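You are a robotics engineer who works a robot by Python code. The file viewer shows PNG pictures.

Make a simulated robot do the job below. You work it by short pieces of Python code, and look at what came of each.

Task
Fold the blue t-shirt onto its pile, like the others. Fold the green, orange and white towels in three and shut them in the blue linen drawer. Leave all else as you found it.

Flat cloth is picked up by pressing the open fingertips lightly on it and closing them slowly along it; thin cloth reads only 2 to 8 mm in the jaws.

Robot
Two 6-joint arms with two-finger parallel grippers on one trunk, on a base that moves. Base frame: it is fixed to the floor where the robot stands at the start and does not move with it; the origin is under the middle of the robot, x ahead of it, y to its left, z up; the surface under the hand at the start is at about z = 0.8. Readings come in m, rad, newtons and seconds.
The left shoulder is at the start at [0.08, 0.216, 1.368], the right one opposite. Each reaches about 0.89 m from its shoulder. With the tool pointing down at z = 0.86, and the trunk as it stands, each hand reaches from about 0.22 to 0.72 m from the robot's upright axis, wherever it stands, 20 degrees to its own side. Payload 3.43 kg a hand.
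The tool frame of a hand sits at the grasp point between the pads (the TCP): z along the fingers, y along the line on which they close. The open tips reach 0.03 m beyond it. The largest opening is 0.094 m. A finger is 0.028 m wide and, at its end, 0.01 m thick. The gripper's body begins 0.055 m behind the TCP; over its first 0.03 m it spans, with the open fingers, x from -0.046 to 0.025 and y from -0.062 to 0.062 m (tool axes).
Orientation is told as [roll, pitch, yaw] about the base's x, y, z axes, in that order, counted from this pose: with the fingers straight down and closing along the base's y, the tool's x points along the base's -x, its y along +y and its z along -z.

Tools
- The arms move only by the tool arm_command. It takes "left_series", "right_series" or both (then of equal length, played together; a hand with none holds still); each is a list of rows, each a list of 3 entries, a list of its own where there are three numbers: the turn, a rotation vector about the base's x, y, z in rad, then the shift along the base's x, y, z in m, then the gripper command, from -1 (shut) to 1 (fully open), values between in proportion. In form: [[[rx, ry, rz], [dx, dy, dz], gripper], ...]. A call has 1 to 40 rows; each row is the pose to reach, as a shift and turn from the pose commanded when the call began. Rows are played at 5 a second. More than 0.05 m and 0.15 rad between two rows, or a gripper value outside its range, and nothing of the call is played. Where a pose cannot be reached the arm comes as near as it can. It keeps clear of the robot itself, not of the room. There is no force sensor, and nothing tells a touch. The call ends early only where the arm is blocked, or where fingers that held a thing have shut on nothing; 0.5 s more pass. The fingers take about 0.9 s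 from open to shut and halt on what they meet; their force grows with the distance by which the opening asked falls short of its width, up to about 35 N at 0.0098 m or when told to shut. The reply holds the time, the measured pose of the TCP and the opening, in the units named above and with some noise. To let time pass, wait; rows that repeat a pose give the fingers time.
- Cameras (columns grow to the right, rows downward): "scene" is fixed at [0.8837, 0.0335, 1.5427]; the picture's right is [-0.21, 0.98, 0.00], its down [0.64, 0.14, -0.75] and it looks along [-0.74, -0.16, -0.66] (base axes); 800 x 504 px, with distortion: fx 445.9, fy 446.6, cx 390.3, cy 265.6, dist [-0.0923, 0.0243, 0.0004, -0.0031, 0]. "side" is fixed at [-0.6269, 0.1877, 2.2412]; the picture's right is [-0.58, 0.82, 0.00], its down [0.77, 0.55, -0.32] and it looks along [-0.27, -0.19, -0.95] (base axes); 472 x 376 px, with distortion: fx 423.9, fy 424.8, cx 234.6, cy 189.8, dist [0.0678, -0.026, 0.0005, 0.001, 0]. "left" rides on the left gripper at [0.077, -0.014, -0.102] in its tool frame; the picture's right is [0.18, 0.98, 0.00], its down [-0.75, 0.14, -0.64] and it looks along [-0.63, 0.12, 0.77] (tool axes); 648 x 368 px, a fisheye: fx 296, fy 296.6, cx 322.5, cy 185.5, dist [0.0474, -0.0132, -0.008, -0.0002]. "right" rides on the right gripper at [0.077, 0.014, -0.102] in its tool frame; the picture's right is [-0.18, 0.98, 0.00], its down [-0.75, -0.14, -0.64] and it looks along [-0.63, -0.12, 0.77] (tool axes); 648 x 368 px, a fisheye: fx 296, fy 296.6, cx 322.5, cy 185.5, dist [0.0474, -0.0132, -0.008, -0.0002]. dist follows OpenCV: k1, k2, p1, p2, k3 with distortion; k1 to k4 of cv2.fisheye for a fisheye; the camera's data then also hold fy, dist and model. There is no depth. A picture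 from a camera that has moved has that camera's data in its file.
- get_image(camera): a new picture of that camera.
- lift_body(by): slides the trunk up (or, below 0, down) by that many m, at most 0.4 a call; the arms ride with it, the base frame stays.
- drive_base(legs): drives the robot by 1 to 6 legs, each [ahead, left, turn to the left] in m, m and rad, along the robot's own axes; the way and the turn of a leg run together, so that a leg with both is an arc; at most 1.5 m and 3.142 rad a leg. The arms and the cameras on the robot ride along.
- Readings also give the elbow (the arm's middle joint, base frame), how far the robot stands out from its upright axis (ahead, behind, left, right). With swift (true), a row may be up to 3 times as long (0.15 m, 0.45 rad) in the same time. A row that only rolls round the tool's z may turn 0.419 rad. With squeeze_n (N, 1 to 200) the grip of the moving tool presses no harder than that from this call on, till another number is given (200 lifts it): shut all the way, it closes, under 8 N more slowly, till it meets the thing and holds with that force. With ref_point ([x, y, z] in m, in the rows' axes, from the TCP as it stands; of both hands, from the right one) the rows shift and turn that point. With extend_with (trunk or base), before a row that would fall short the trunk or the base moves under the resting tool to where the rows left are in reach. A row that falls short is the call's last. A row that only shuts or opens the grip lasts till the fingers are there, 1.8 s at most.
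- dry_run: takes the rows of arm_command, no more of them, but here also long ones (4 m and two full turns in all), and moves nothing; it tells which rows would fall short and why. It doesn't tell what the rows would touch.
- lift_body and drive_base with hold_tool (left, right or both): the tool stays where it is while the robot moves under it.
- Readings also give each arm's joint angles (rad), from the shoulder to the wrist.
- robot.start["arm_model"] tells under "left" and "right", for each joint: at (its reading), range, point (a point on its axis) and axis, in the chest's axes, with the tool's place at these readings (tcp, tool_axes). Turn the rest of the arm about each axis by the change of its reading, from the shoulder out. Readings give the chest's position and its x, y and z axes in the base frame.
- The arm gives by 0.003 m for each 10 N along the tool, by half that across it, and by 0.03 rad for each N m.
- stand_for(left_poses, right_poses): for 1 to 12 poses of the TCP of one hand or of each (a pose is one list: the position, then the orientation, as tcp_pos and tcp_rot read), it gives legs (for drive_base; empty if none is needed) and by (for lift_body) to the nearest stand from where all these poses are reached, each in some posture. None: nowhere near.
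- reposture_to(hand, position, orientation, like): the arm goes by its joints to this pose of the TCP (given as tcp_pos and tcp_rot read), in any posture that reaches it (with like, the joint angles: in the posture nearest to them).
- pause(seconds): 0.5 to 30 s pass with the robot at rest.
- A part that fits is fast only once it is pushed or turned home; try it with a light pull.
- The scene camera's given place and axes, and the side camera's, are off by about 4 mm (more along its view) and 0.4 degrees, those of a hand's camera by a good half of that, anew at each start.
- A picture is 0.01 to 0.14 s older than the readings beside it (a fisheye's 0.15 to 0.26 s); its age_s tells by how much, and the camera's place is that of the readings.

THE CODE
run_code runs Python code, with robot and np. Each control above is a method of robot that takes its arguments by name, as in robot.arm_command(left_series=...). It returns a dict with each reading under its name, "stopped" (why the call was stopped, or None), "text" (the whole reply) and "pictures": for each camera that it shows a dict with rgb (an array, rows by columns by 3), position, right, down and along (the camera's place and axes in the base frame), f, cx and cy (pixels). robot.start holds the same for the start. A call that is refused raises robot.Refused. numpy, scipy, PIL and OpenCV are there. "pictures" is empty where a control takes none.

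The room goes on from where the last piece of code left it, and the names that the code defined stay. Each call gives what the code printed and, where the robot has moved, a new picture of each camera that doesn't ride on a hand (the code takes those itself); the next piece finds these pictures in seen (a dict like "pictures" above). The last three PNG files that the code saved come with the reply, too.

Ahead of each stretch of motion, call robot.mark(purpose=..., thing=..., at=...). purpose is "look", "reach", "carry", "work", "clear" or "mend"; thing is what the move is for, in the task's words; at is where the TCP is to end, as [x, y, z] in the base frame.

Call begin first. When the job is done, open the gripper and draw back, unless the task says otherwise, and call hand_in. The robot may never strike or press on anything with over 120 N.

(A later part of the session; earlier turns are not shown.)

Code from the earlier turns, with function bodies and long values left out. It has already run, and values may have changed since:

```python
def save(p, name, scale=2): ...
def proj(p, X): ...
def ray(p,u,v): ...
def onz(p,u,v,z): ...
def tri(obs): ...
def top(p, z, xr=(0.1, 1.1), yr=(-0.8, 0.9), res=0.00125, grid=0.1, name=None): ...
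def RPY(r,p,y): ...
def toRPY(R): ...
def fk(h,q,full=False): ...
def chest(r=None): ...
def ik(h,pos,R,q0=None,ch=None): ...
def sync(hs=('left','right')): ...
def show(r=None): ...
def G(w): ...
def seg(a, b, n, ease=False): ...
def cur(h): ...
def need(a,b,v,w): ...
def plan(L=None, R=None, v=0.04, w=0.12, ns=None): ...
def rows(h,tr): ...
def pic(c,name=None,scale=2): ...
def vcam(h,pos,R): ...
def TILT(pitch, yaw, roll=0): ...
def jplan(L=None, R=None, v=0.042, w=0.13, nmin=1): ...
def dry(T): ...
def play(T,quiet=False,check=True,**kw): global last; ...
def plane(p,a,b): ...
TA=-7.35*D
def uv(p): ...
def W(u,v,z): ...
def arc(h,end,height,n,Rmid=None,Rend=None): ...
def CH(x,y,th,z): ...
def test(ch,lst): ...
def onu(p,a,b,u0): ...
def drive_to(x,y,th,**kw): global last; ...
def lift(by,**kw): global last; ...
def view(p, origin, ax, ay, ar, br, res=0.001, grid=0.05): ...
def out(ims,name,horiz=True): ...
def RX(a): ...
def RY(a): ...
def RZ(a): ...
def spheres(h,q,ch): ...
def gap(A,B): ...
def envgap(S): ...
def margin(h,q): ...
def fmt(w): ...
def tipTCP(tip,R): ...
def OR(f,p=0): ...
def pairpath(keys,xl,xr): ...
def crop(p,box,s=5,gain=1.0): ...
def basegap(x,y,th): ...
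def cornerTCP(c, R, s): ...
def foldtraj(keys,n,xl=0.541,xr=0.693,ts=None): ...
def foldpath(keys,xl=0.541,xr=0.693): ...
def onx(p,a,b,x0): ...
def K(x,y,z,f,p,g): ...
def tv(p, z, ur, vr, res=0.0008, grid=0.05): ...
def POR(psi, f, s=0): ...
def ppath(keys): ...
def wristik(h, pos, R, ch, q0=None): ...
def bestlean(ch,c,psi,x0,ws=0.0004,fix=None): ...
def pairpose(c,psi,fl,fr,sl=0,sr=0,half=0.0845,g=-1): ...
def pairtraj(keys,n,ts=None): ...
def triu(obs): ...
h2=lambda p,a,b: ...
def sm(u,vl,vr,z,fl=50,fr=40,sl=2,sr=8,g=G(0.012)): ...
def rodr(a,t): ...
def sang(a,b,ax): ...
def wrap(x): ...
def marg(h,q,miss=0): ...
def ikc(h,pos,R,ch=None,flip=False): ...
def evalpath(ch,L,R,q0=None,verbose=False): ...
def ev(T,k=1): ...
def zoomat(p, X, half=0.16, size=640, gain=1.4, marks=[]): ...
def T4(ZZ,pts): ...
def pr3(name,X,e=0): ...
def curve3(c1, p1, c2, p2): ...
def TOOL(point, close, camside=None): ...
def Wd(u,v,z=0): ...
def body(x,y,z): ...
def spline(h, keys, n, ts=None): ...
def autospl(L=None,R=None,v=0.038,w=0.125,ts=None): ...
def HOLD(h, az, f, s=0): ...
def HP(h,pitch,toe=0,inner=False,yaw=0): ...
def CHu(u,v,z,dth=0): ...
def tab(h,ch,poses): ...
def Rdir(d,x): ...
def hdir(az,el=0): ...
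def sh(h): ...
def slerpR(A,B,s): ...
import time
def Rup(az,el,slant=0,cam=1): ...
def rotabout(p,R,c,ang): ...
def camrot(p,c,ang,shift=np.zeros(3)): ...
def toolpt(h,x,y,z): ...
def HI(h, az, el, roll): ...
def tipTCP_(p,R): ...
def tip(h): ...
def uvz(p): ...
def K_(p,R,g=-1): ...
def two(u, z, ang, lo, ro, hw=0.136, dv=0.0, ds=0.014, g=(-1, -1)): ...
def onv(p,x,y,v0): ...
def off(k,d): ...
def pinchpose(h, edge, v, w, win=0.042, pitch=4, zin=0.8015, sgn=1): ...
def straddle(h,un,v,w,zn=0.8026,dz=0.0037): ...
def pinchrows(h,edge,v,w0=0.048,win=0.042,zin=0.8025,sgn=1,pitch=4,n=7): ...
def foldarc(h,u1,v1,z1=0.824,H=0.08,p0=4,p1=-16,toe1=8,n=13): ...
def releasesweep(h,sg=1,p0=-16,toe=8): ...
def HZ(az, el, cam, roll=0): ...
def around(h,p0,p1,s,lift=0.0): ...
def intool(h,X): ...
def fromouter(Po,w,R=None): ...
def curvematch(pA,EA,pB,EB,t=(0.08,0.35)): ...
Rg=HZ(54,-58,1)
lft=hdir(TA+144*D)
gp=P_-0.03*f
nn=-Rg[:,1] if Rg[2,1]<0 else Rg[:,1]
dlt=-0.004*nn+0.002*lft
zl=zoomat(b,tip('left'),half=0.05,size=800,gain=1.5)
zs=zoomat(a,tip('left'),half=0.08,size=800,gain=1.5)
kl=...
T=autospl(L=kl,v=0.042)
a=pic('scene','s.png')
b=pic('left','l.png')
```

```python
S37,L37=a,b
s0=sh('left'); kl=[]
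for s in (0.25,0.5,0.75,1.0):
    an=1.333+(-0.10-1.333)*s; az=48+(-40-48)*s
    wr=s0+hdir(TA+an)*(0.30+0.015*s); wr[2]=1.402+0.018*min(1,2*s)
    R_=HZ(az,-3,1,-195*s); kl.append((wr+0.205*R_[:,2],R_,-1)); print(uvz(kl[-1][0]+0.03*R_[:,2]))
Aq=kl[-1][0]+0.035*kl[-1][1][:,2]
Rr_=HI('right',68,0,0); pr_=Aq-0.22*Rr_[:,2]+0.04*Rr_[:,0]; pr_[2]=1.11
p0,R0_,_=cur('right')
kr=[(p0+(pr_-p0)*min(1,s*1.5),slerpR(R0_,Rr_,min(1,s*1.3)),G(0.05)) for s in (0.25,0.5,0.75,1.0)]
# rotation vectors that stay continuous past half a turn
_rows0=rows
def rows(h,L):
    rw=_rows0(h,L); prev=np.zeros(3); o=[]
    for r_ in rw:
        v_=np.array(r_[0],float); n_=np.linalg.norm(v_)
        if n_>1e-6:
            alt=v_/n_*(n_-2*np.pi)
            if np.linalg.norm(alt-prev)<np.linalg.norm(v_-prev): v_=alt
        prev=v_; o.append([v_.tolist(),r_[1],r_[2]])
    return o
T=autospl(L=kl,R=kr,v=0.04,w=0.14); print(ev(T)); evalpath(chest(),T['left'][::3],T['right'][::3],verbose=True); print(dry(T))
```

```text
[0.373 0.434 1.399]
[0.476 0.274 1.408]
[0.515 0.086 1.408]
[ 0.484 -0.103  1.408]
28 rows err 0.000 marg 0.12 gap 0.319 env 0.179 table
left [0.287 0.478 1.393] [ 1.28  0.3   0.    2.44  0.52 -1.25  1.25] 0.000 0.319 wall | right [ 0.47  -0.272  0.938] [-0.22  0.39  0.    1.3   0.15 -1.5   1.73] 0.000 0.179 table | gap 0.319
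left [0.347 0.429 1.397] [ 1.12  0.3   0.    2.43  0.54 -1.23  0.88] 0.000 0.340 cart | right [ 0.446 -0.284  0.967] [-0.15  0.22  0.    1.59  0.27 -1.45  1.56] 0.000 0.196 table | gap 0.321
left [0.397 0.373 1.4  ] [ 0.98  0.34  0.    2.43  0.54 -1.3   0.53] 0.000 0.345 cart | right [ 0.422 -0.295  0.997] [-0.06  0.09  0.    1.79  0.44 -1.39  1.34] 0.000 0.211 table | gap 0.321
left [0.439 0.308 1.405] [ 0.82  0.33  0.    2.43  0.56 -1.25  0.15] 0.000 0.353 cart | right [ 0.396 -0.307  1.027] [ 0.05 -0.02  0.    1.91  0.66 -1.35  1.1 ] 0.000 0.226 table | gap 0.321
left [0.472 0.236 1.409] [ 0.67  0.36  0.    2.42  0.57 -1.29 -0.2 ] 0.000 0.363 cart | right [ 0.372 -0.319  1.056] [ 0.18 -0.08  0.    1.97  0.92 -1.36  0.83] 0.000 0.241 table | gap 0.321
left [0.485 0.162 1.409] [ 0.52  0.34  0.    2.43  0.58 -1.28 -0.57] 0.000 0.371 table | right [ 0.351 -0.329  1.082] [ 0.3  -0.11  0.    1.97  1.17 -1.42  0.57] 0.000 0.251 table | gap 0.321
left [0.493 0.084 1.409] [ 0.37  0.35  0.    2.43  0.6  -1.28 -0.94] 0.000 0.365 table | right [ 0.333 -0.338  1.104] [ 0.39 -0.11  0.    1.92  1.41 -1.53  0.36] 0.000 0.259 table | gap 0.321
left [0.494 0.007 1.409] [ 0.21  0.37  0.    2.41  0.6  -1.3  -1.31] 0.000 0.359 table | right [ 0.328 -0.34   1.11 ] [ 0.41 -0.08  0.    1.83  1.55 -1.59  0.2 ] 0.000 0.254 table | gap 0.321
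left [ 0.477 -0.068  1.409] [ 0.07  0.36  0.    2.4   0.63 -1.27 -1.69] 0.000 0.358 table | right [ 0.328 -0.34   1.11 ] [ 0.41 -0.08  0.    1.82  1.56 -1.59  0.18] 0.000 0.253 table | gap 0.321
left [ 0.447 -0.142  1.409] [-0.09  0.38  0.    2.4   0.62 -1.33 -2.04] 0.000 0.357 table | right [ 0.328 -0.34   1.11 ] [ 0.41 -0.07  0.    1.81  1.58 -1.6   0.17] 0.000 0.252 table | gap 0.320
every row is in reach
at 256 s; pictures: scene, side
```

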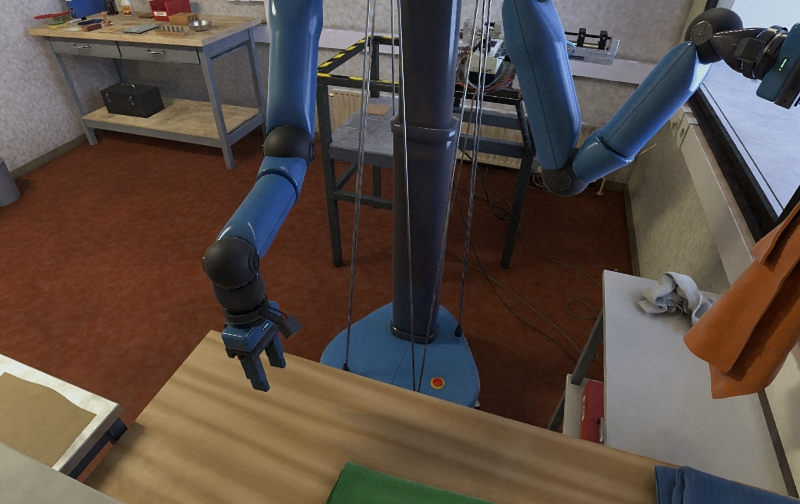

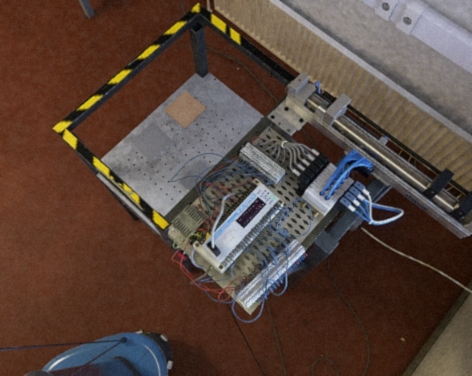

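```python
kl=[]
for s in (0.125,0.25,0.5,0.75,1.0):
    an=1.333+(-0.10-1.333)*s; az=48+(-40-48)*s**0.55
    wr=s0+hdir(TA+an)*(0.30+0.015*s); wr[2]=1.402+0.018*min(1,4*s)
    R_=HZ(az,-3,1,-195*s**1.15); kl.append((wr+0.205*R_[:,2],R_,-1)); print(uvz(kl[-1][0]+0.03*R_[:,2]))
kr=[(p0+(pr_-p0)*min(1,s*1.5),slerpR(R0_,Rr_,min(1,s*1.3)),G(0.05)) for s in (0.125,0.25,0.5,0.75,1.0)]
T=autospl(L=kl,R=kr,v=0.04,w=0.14); print(ev(T))
robot.mark(purpose='carry',thing='orange towel',at=kl[-1][0].tolist())
play(T); time.sleep(2.0)
a=pic('scene','s.png'); b=pic('left','l.png'); c=pic('right','r.png')
```

```text
[0.334 0.436 1.399]
[0.395 0.359 1.408]
[0.472 0.208 1.408]
[0.501 0.052 1.408]
[ 0.484 -0.103  1.408]
28 rows err 0.000 marg 0.11 gap 0.319 env 0.177 table
t 262.4 stopped None base [-0.1052, -0.1222, -0.126] chest z 1.4579
  left [0.4482, -0.1423, 1.408] [  87.    15.  -138.1] w 0.0027 q [-0.094, 0.379, 0.0, 2.398, 0.621, -1.321, -2.042] err [ 1.3 -0.3 -1.3]
  right [0.3291, -0.3393, 1.1097] [ 89.5   0.  -29.6] w 0.0488 q [0.405, -0.072, 0.0, 1.813, 1.566, -1.593, 0.173] err [ 1.3  0.6 -0.3]
at 266 s; pictures: scene, side, s.png, l.png, r.png
```

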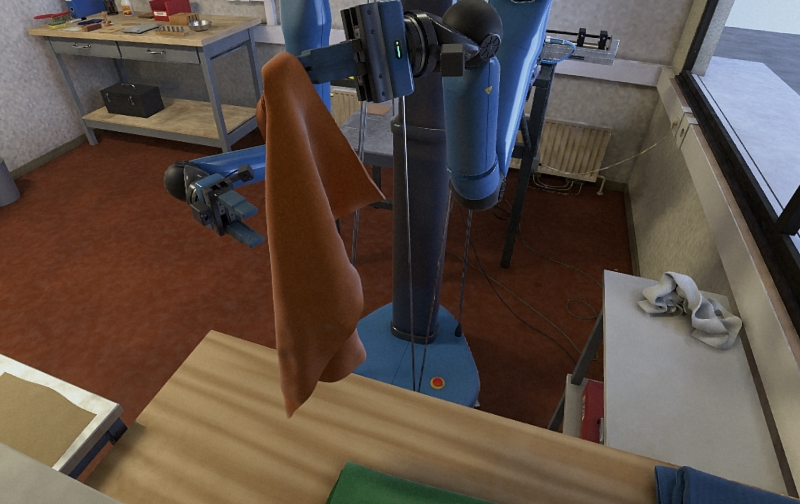

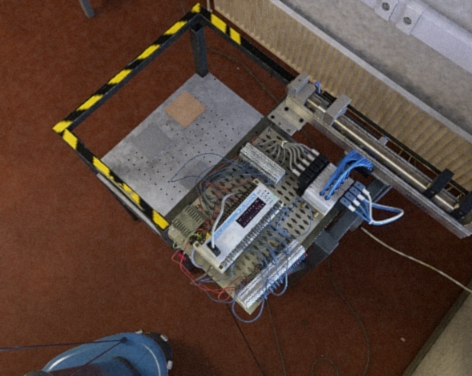

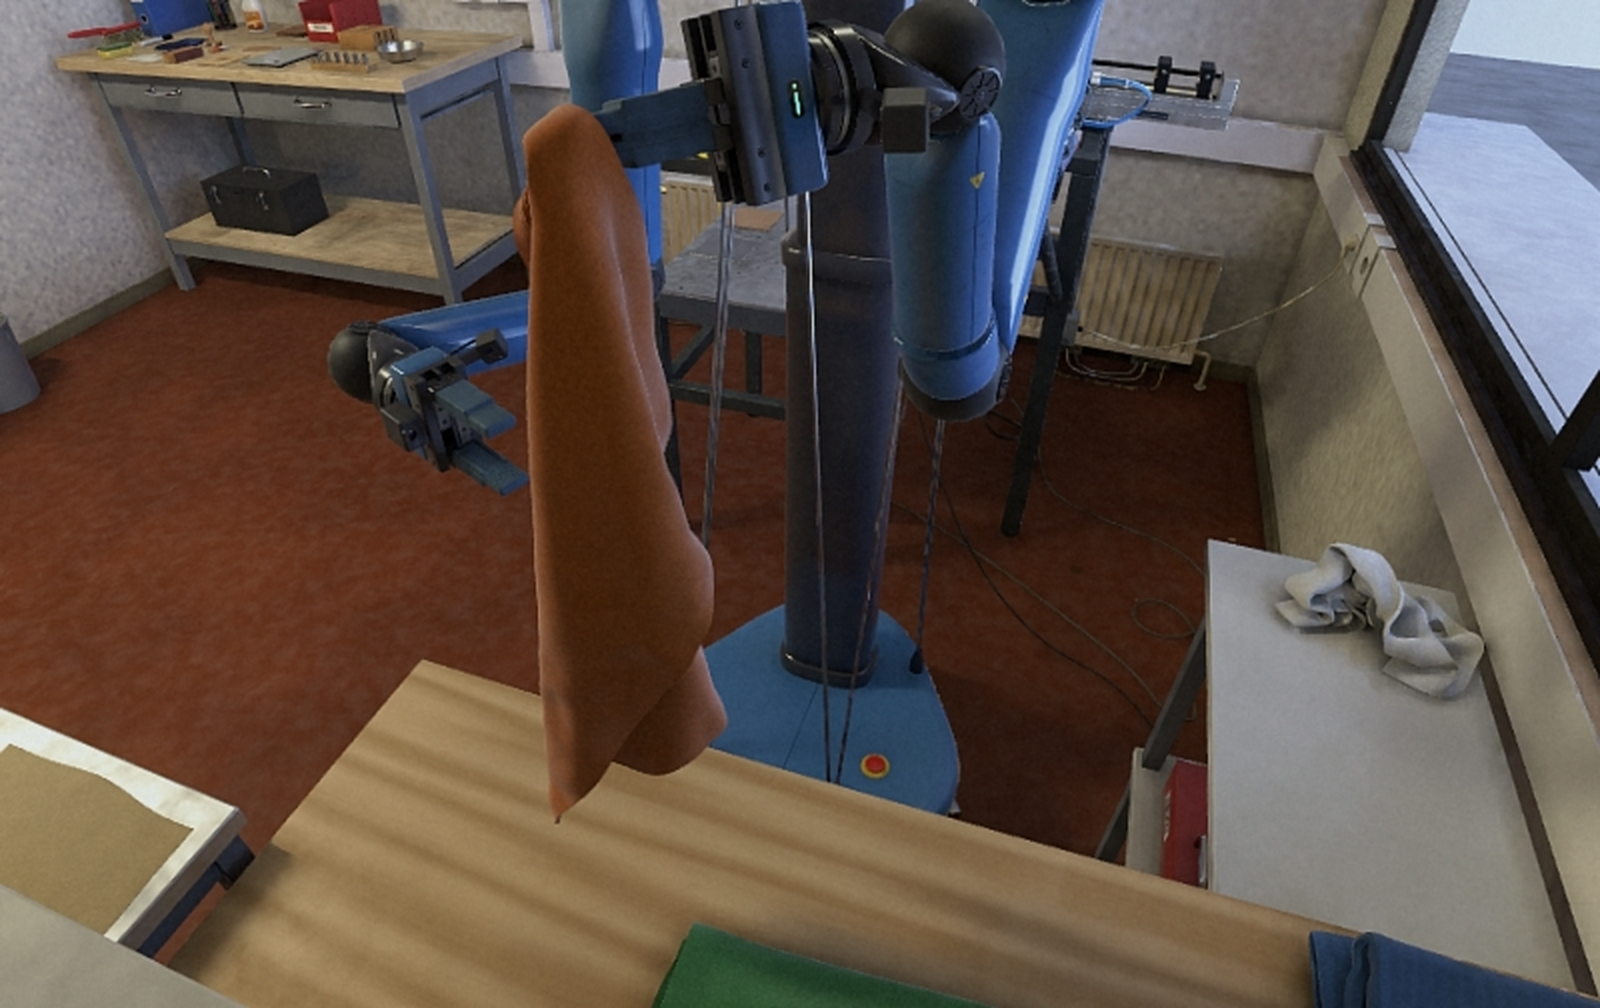

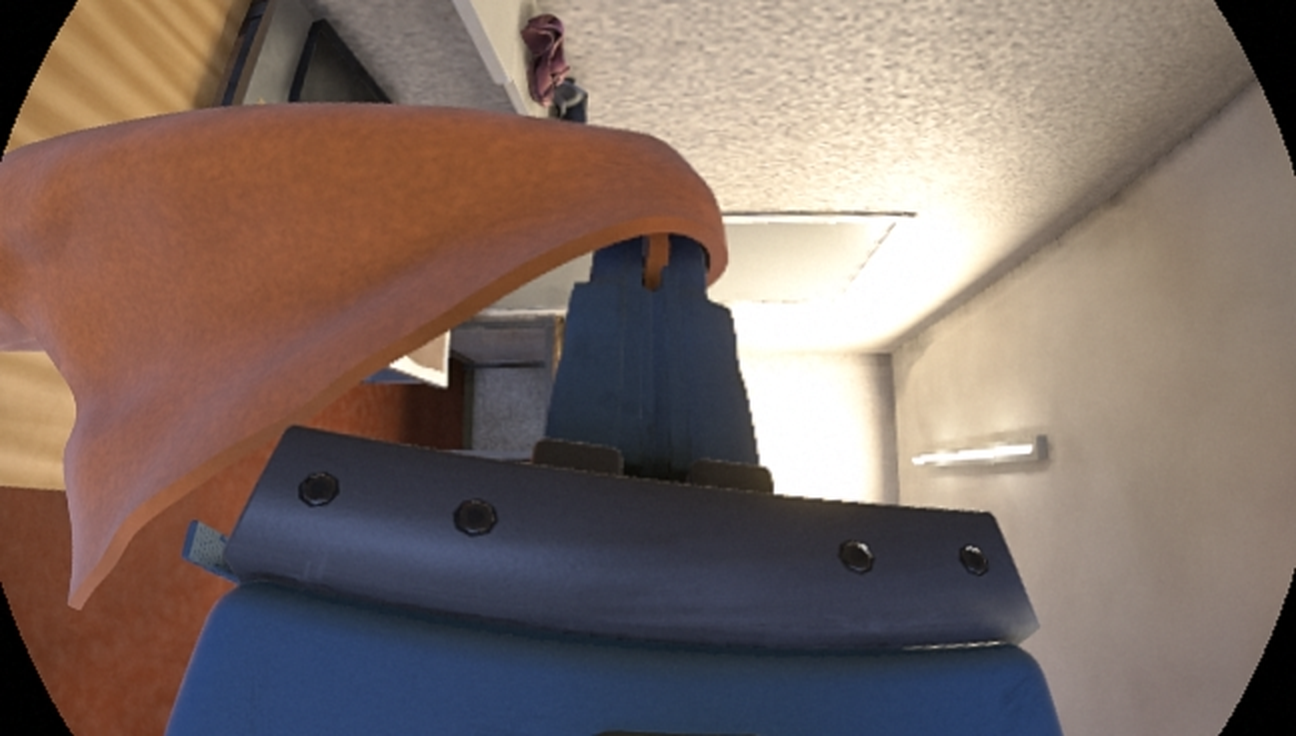

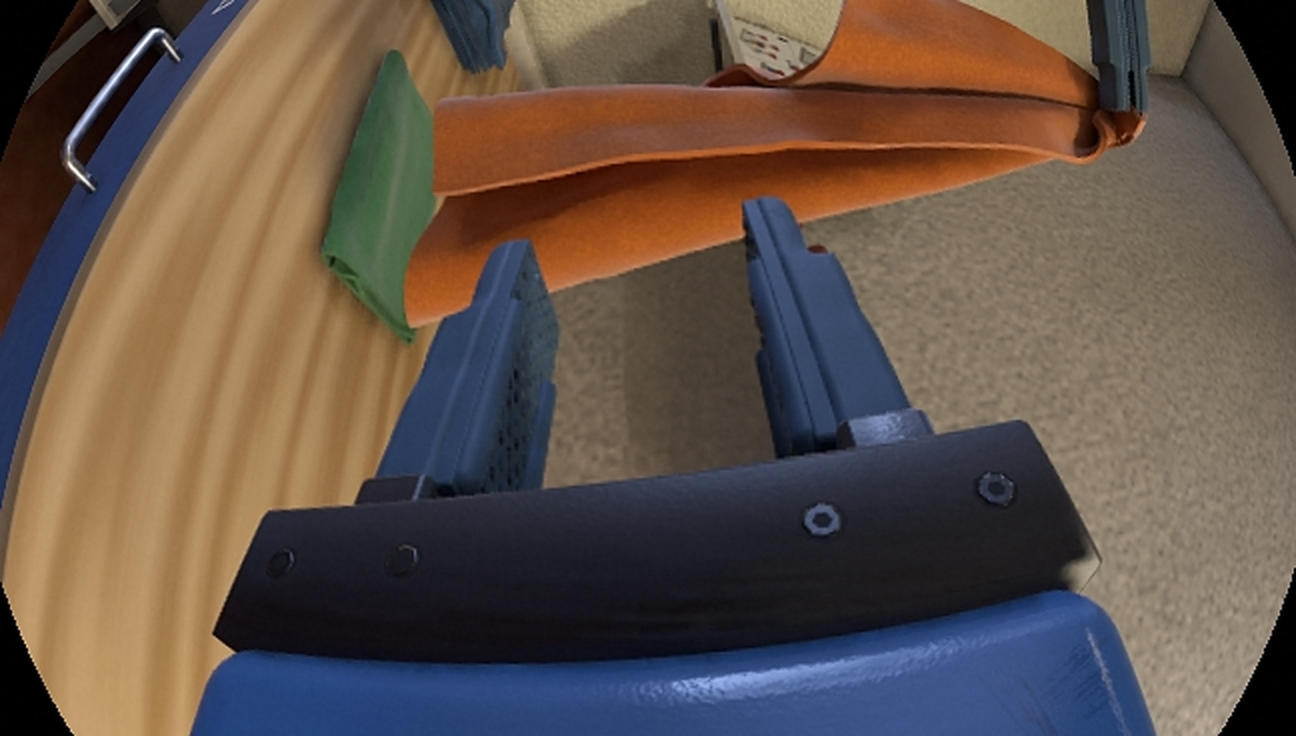

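```python
a=pic('scene','a.png'); b=pic('left','b.png'); c=pic('right','c.png')
show()
```

```text
t 262.4 stopped None base [-0.1052, -0.1222, -0.126] chest z 1.4579
  left [0.4482, -0.1423, 1.408] [  87.    15.  -138.1] w 0.0027 q [-0.094, 0.379, 0.0, 2.398, 0.621, -1.321, -2.042] err [ 1.3 -0.3 -1.3]
  right [0.3291, -0.3393, 1.1097] [ 89.5   0.  -29.6] w 0.0488 q [0.405, -0.072, 0.0, 1.813, 1.566, -1.593, 0.173] err [ 1.3  0.6 -0.3]
at 271 s; pictures: a.png, b.png, c.png
```

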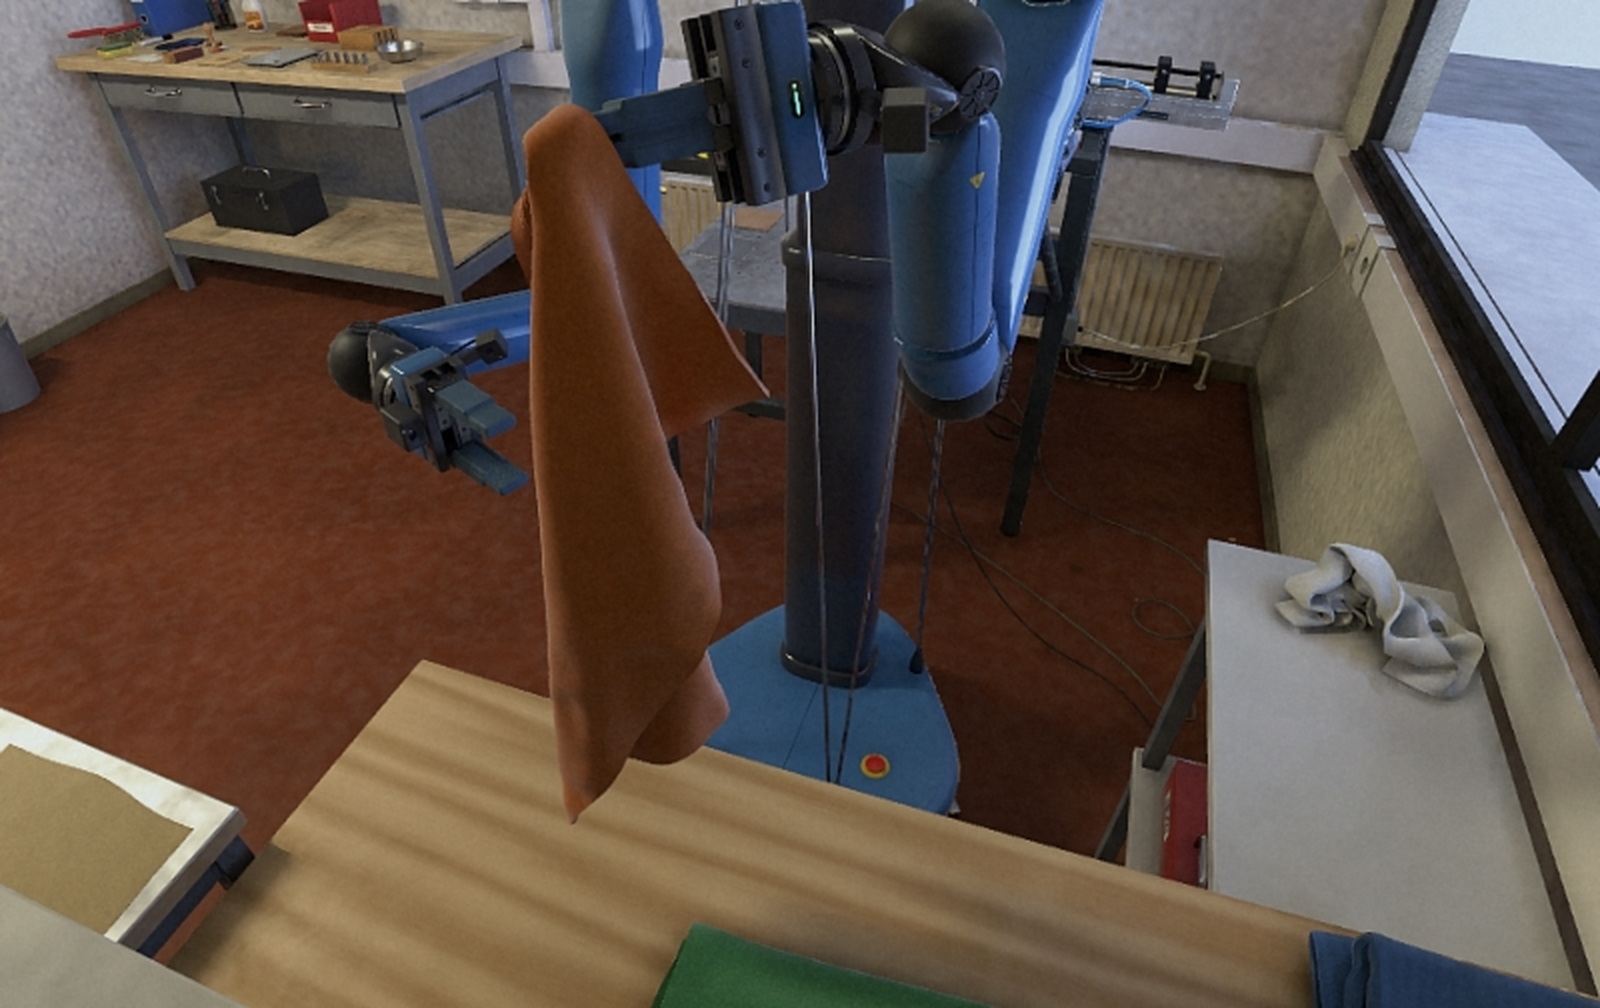

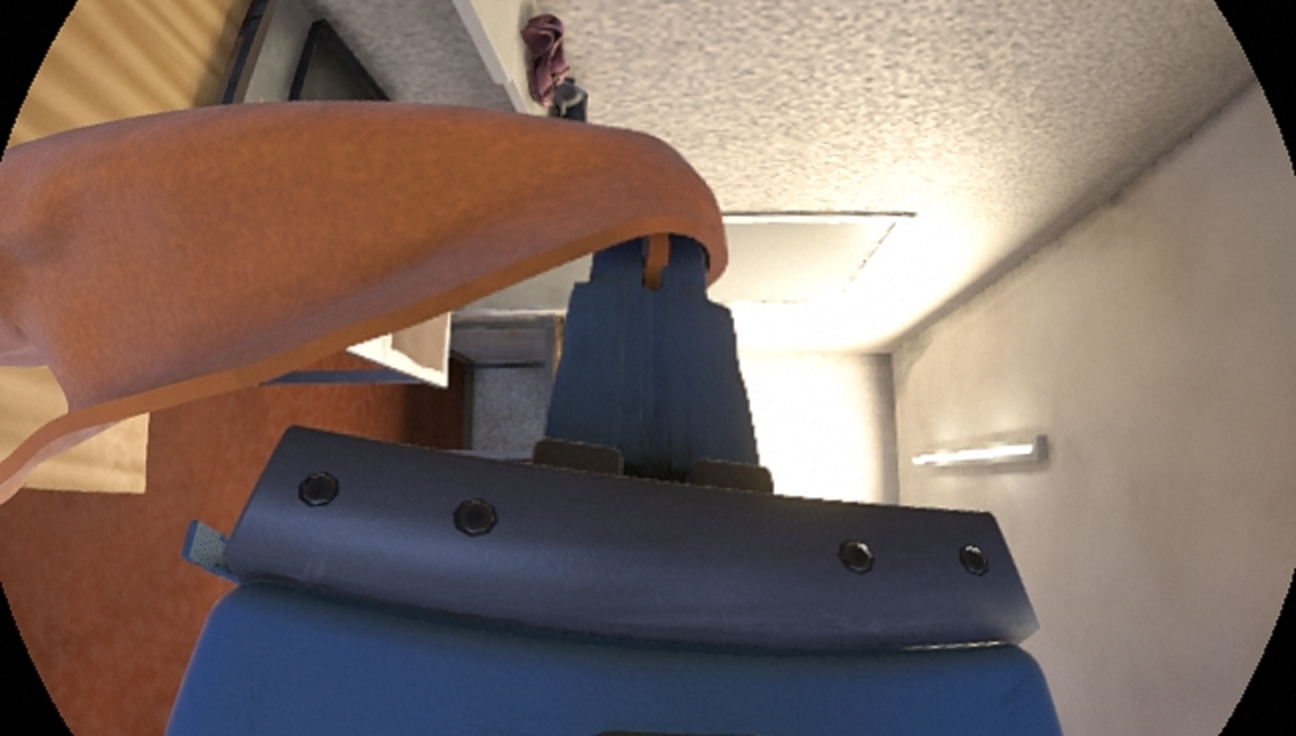

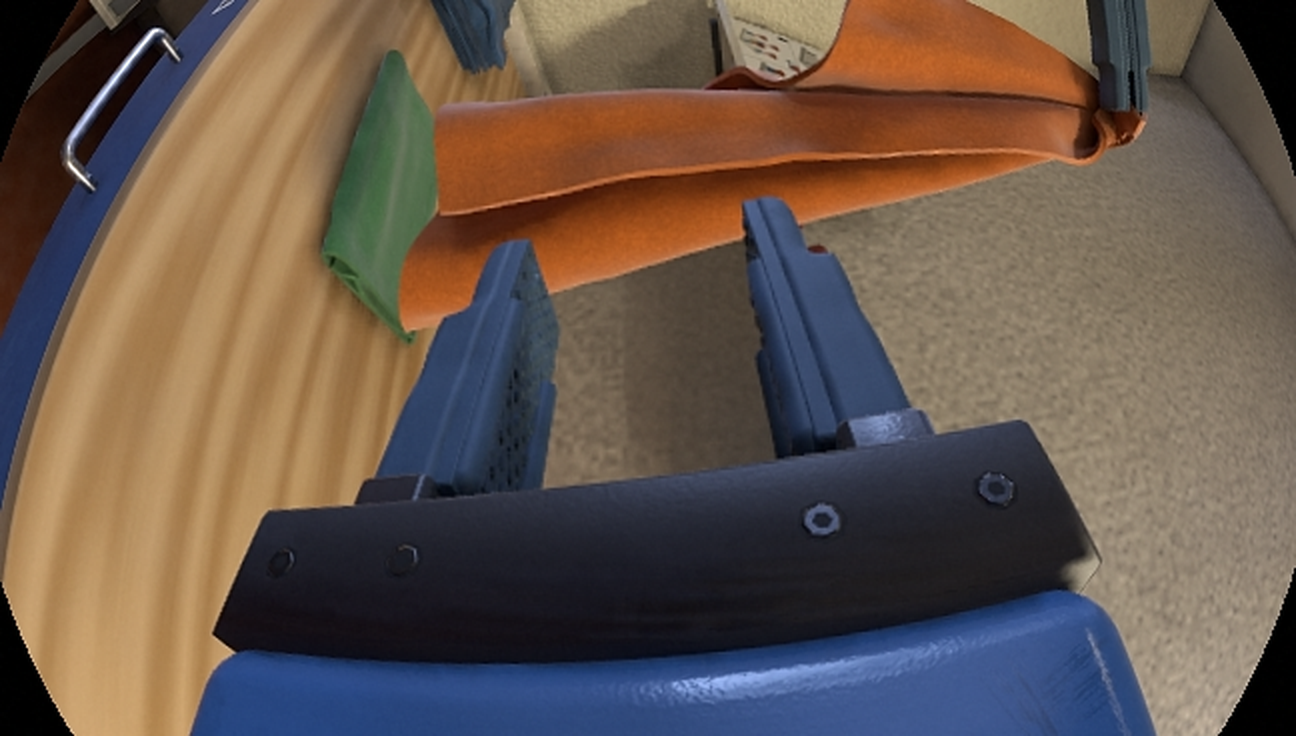

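```python
tl=tip('left'); print(uvz(tl))
out([zoomat(a,tl,0.06,640,1.6)['show'],zoomat(c,tl,0.06,640,1.4)['show']],'c.png')
X=triu([(a,383,198),(b,0.5,250)])
print(X)
for cz in (1.458,1.508):
    ch=CHu(-0.09,-0.135,cz)
    print('chest',cz)
    poses=[]
    for (u,v,z) in [(0.50,-0.15,1.37),(0.58,-0.17,1.37),(0.64,-0.17,1.37)]:
        for az in (30,):
            for el in (-40,-50,-60,-70):
                poses.append(('%.2f %.2f az%d el%d'%(u,v,az,el),W(u,v,z),HI('left',az,el,180)))
    tab('left',ch,poses)
```

```text
[ 0.484 -0.103  1.408]
(array([ 0.4193, -0.0298,  1.2399]), array([ -6.1,  -3.3, -13.1,  -0.5]))
chest 1.458
  0.50 -0.15 az30 el-40 [-0.39  0.73  0.    2.09  0.11 -1.95 -1.62] miss 0.000 marg 0.06 env 0.331 shelf | flip [-3.03  1.95  1.52] -0.17
  0.50 -0.15 az30 el-50 [-0.39  0.82  0.    1.99  0.1  -2.11 -1.62] miss 0.000 marg -0.11 env 0.319 shelf | flip [-3.04  2.11  1.52] -0.18
  0.50 -0.15 az30 el-60 [-0.4   0.91  0.    1.86  0.08 -2.25 -1.63] miss 0.000 marg -0.24 env 0.306 shelf | flip [-3.06  2.25  1.51] -0.24
  0.50 -0.15 az30 el-70 [-0.41  0.99  0.    1.72  0.05 -2.36 -1.64] miss 0.000 marg -0.35 env 0.293 shelf | flip [-3.09  2.36  1.5 ] -0.35
  0.58 -0.17 az30 el-40 [-0.36  0.84  0.    1.78  0.13 -1.75 -1.65] miss 0.000 marg 0.26 env 0.251 shelf | flip [-3.02  1.75  1.49] -0.15
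  0.58 -0.17 az30 el-50 [-0.37  0.94  0.    1.66  0.1  -1.9  -1.65] miss 0.000 marg 0.10 env 0.239 shelf | flip [-3.04  1.9   1.49] -0.18
  0.58 -0.17 az30 el-60 [-0.38  1.04  0.    1.51  0.08 -2.03 -1.66] miss 0.000 marg -0.02 env 0.226 shelf | flip [-3.06  2.03  1.48] -0.20
  0.58 -0.17 az30 el-70 [-0.39  1.13  0.    1.33  0.05 -2.12 -1.67] miss 0.000 marg -0.11 env 0.213 shelf | flip [-3.09  2.12  1.47] -0.22
  0.64 -0.17 az30 el-40 [-0.32  0.95  0.    1.52  0.15 -1.61 -1.7 ] miss 0.000 marg 0.40 env 0.191 shelf | flip [-2.99  1.61  1.45] -0.13
  0.64 -0.17 az30 el-50 [-0.33  1.05  0.    1.39  0.12 -1.74 -1.7 ] miss 0.000 marg 0.26 env 0.179 shelf | flip [-3.02  1.74  1.44] -0.15
  0.64 -0.17 az30 el-60 [-0.34  1.16  0.    1.21  0.09 -1.85 -1.7 ] miss 0.000 marg 0.16 env 0.166 shelf | flip [-3.05  1.85  1.44] -0.18
  0.64 -0.17 az30 el-70 [-0.35  1.28  0.    0.97  0.06 -1.91 -1.71] miss 0.000 marg 0.10 env 0.153 shelf | flip [-3.08  1.91  1.43] -0.22
chest 1.508
  0.50 -0.15 az30 el-40 [-0.39  0.6   0.    2.1   0.11 -1.83 -1.63] miss 0.000 marg 0.17 env 0.331 shelf | flip [-3.03  1.83  1.51] -0.17
  0.50 -0.15 az30 el-50 [-0.39  0.7   0.    2.01  0.09 -2.01 -1.63] miss 0.000 marg -0.00 env 0.319 shelf | flip [-3.05  2.01  1.51] -0.19
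  0.50 -0.15 az30 el-60 [-0.4   0.79  0.    1.89  0.07 -2.16 -1.64] miss 0.000 marg -0.15 env 0.306 shelf | flip [-3.07  2.16  1.51] -0.21
  0.50 -0.15 az30 el-70 [-0.41  0.87  0.    1.75  0.05 -2.28 -1.64] miss 0.000 marg -0.27 env 0.293 shelf | flip [-3.09  2.28  1.5 ] -0.27
  0.58 -0.17 az30 el-40 [-0.36  0.74  0.    1.78  0.12 -1.65 -1.66] miss 0.000 marg 0.35 env 0.251 shelf | flip [-3.02  1.65  1.48] -0.16
  0.58 -0.17 az30 el-50 [-0.37  0.83  0.    1.68  0.1  -1.82 -1.66] miss 0.000 marg 0.19 env 0.239 shelf | flip [-3.04  1.82  1.48] -0.18
  0.58 -0.17 az30 el-60 [-0.38  0.93  0.    1.54  0.08 -1.95 -1.67] miss 0.000 marg 0.06 env 0.226 shelf | flip [-3.06  1.95  1.47] -0.20
  0.58 -0.17 az30 el-70 [-0.39  1.03  0.    1.37  0.05 -2.05 -1.68] miss 0.000 marg -0.05 env 0.213 shelf | flip [-3.09  2.05  1.47] -0.23
  0.64 -0.17 az30 el-40 [-0.32  0.85  0.    1.53  0.15 -1.52 -1.71] miss 0.000 marg 0.49 env 0.191 shelf | flip [-2.99  1.52  1.43] -0.13
  0.64 -0.17 az30 el-50 [-0.33  0.95  0.    1.41  0.12 -1.67 -1.71] miss 0.000 marg 0.34 env 0.179 shelf | flip [-3.02  1.67  1.44] -0.16
  0.64 -0.17 az30 el-60 [-0.34  1.06  0.    1.24  0.09 -1.78 -1.71] miss 0.000 marg 0.22 env 0.166 shelf | flip [-3.05  1.78  1.43] -0.19
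  0.64 -0.17 az30 el-70 [-0.35  1.18  0.    1.02  0.06 -1.86 -1.72] miss 0.000 marg 0.15 env 0.153 shelf | flip [-3.08  1.86  1.43] -0.22
at 271 s; pictures: c.png
```

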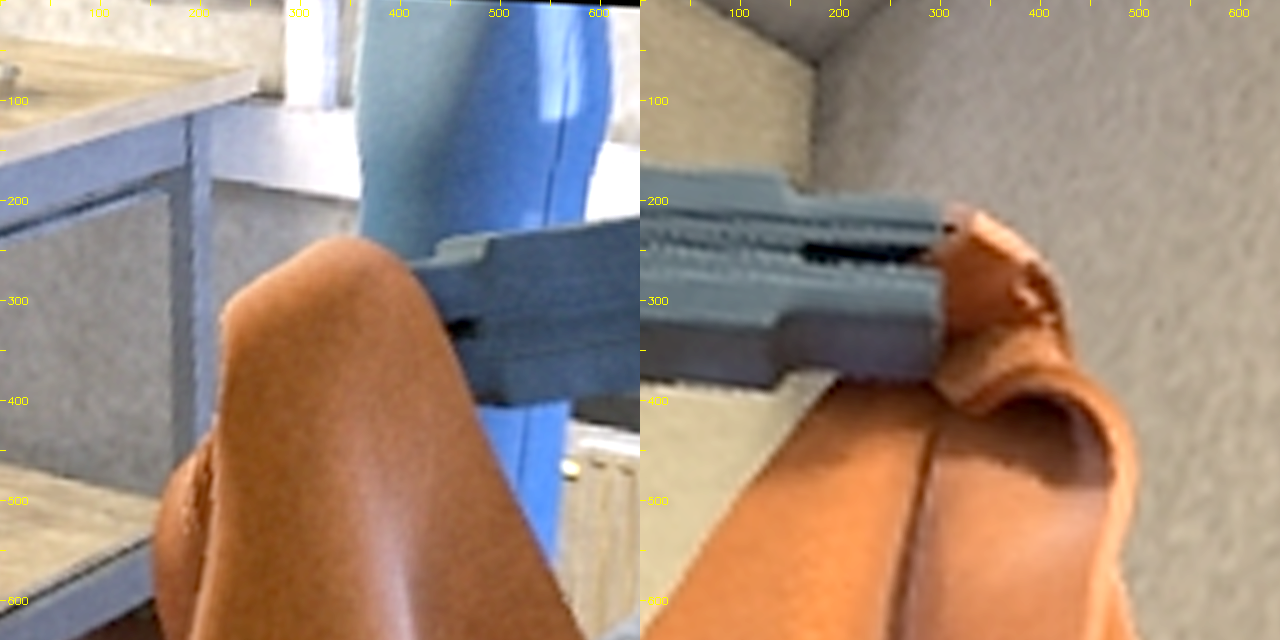

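```python
pL=W(0.62,-0.15,1.385); RL=HI('left',35,-60,165)
T=autospl(L=[K_(W(0.55,-0.127,1.40),HI('left',38,-31,165)),K_(pL,RL)])
print(len(T['left'])); ev(T); dry(T)
```

```text
8
at 272 s; pictures: scene, side
```

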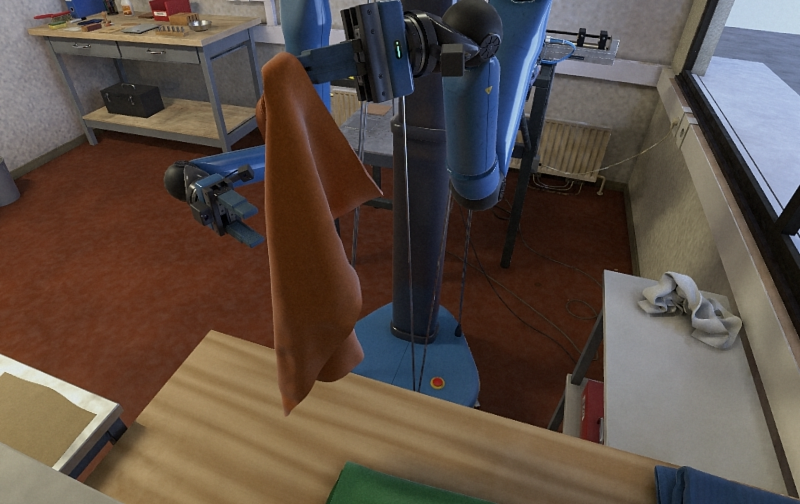

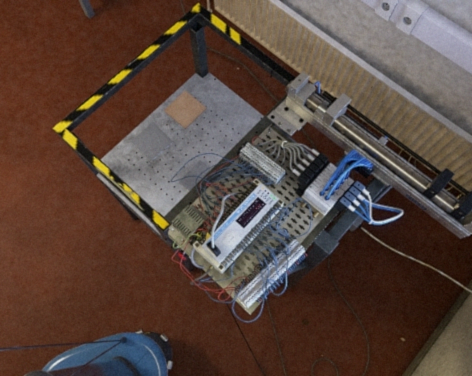

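```python
print(ev(T)); r=dry(T); print(r if not isinstance(r,dict) else r['text'][:600])
```

```text
8 rows err 0.000 marg -0.03 gap 0.268 env 0.188 shelf
left hand would fall short: row 8 (row 8: joint 5 at its end (1 is at the shoulder); short by 0.019 m and 0.122 rad; the last pose is in reach with the trunk moved by 0.05 m; with extend_with the robot looks for a place from which the rows are in reach)
at 272 s; pictures: scene, side
```

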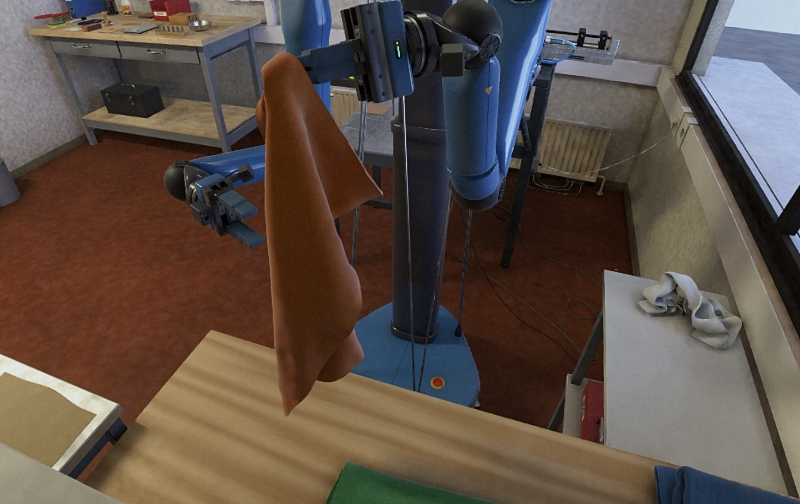

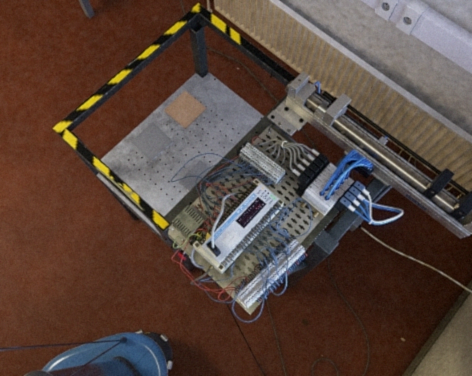

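```python
for (u,z,el) in [(0.64,1.385,-55),(0.65,1.385,-58),(0.63,1.38,-54)]:
    pL=W(u,-0.15,z); RL=HI('left',35,el,165)
    T=autospl(L=[K_(W((u+0.484)/2+0.005,-0.127,1.40),HI('left',38,(el-3)/2+2,165)),K_(pL,RL)])
    print(u,z,el,ev(T),dry(T))
```

```text
0.64 1.385 -55 8 rows err 0.000 marg 0.08 gap 0.271 env 0.177 shelf every row is in reach
0.65 1.385 -58 8 rows err 0.000 marg 0.08 gap 0.272 env 0.162 shelf every row is in reach
0.63 1.38 -54 8 rows err 0.000 marg 0.06 gap 0.269 env 0.188 shelf every row is in reach
at 272 s; pictures: scene, side
```

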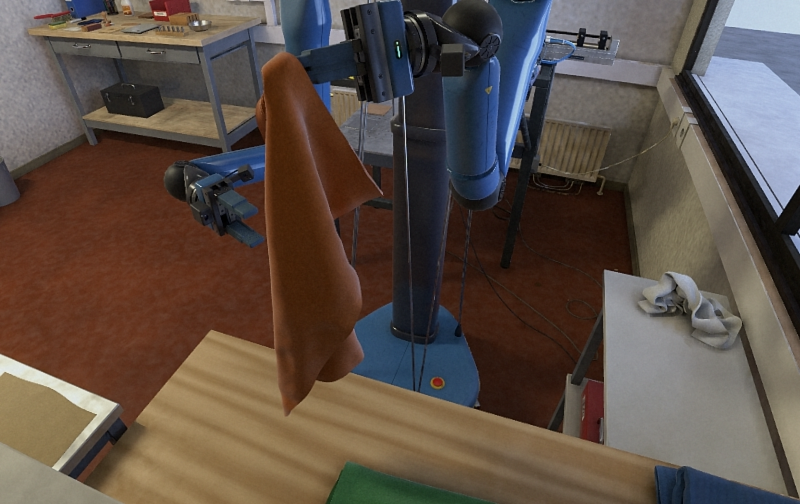

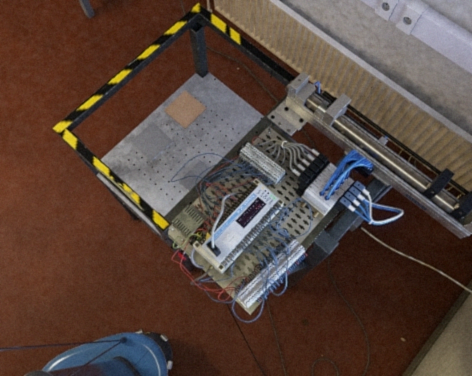

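```python
u,z,el=0.645,1.388,-57
pL=W(u,-0.15,z); RL=HI('left',35,el,165)
T=autospl(L=[K_(W((u+0.484)/2+0.005,-0.127,1.402),HI('left',38,(el-3)/2+2,165)),K_(pL,RL)],v=0.03,w=0.10)
print(ev(T),dry(T))
robot.mark(purpose='work',thing='orange towel',at=[float(x) for x in pL])
play(T)
a=pic('scene','a.png'); b=pic('left','b.png'); c=pic('right','c.png')
```

```text
10 rows err 0.000 marg 0.07 gap 0.272 env 0.168 shelf every row is in reach
t 275.2 stopped None base [-0.1052, -0.1222, -0.126] chest z 1.4579
  left [0.6095, -0.2203, 1.4121] [  32.2    8.1 -145. ] w 0.0027 q [-0.271, 1.178, 0.0, 1.314, 0.195, -1.934, -2.049] err [ 1.1 -0.  -1.1]
  right [0.329, -0.3393, 1.1095] [ 89.5   0.1 -29.6] w 0.0488 q [0.405, -0.073, 0.0, 1.815, 1.566, -1.593, 0.173] err [ 1.2  0.6 -0.5]
at 277 s; pictures: scene, side, a.png, b.png, c.png
```

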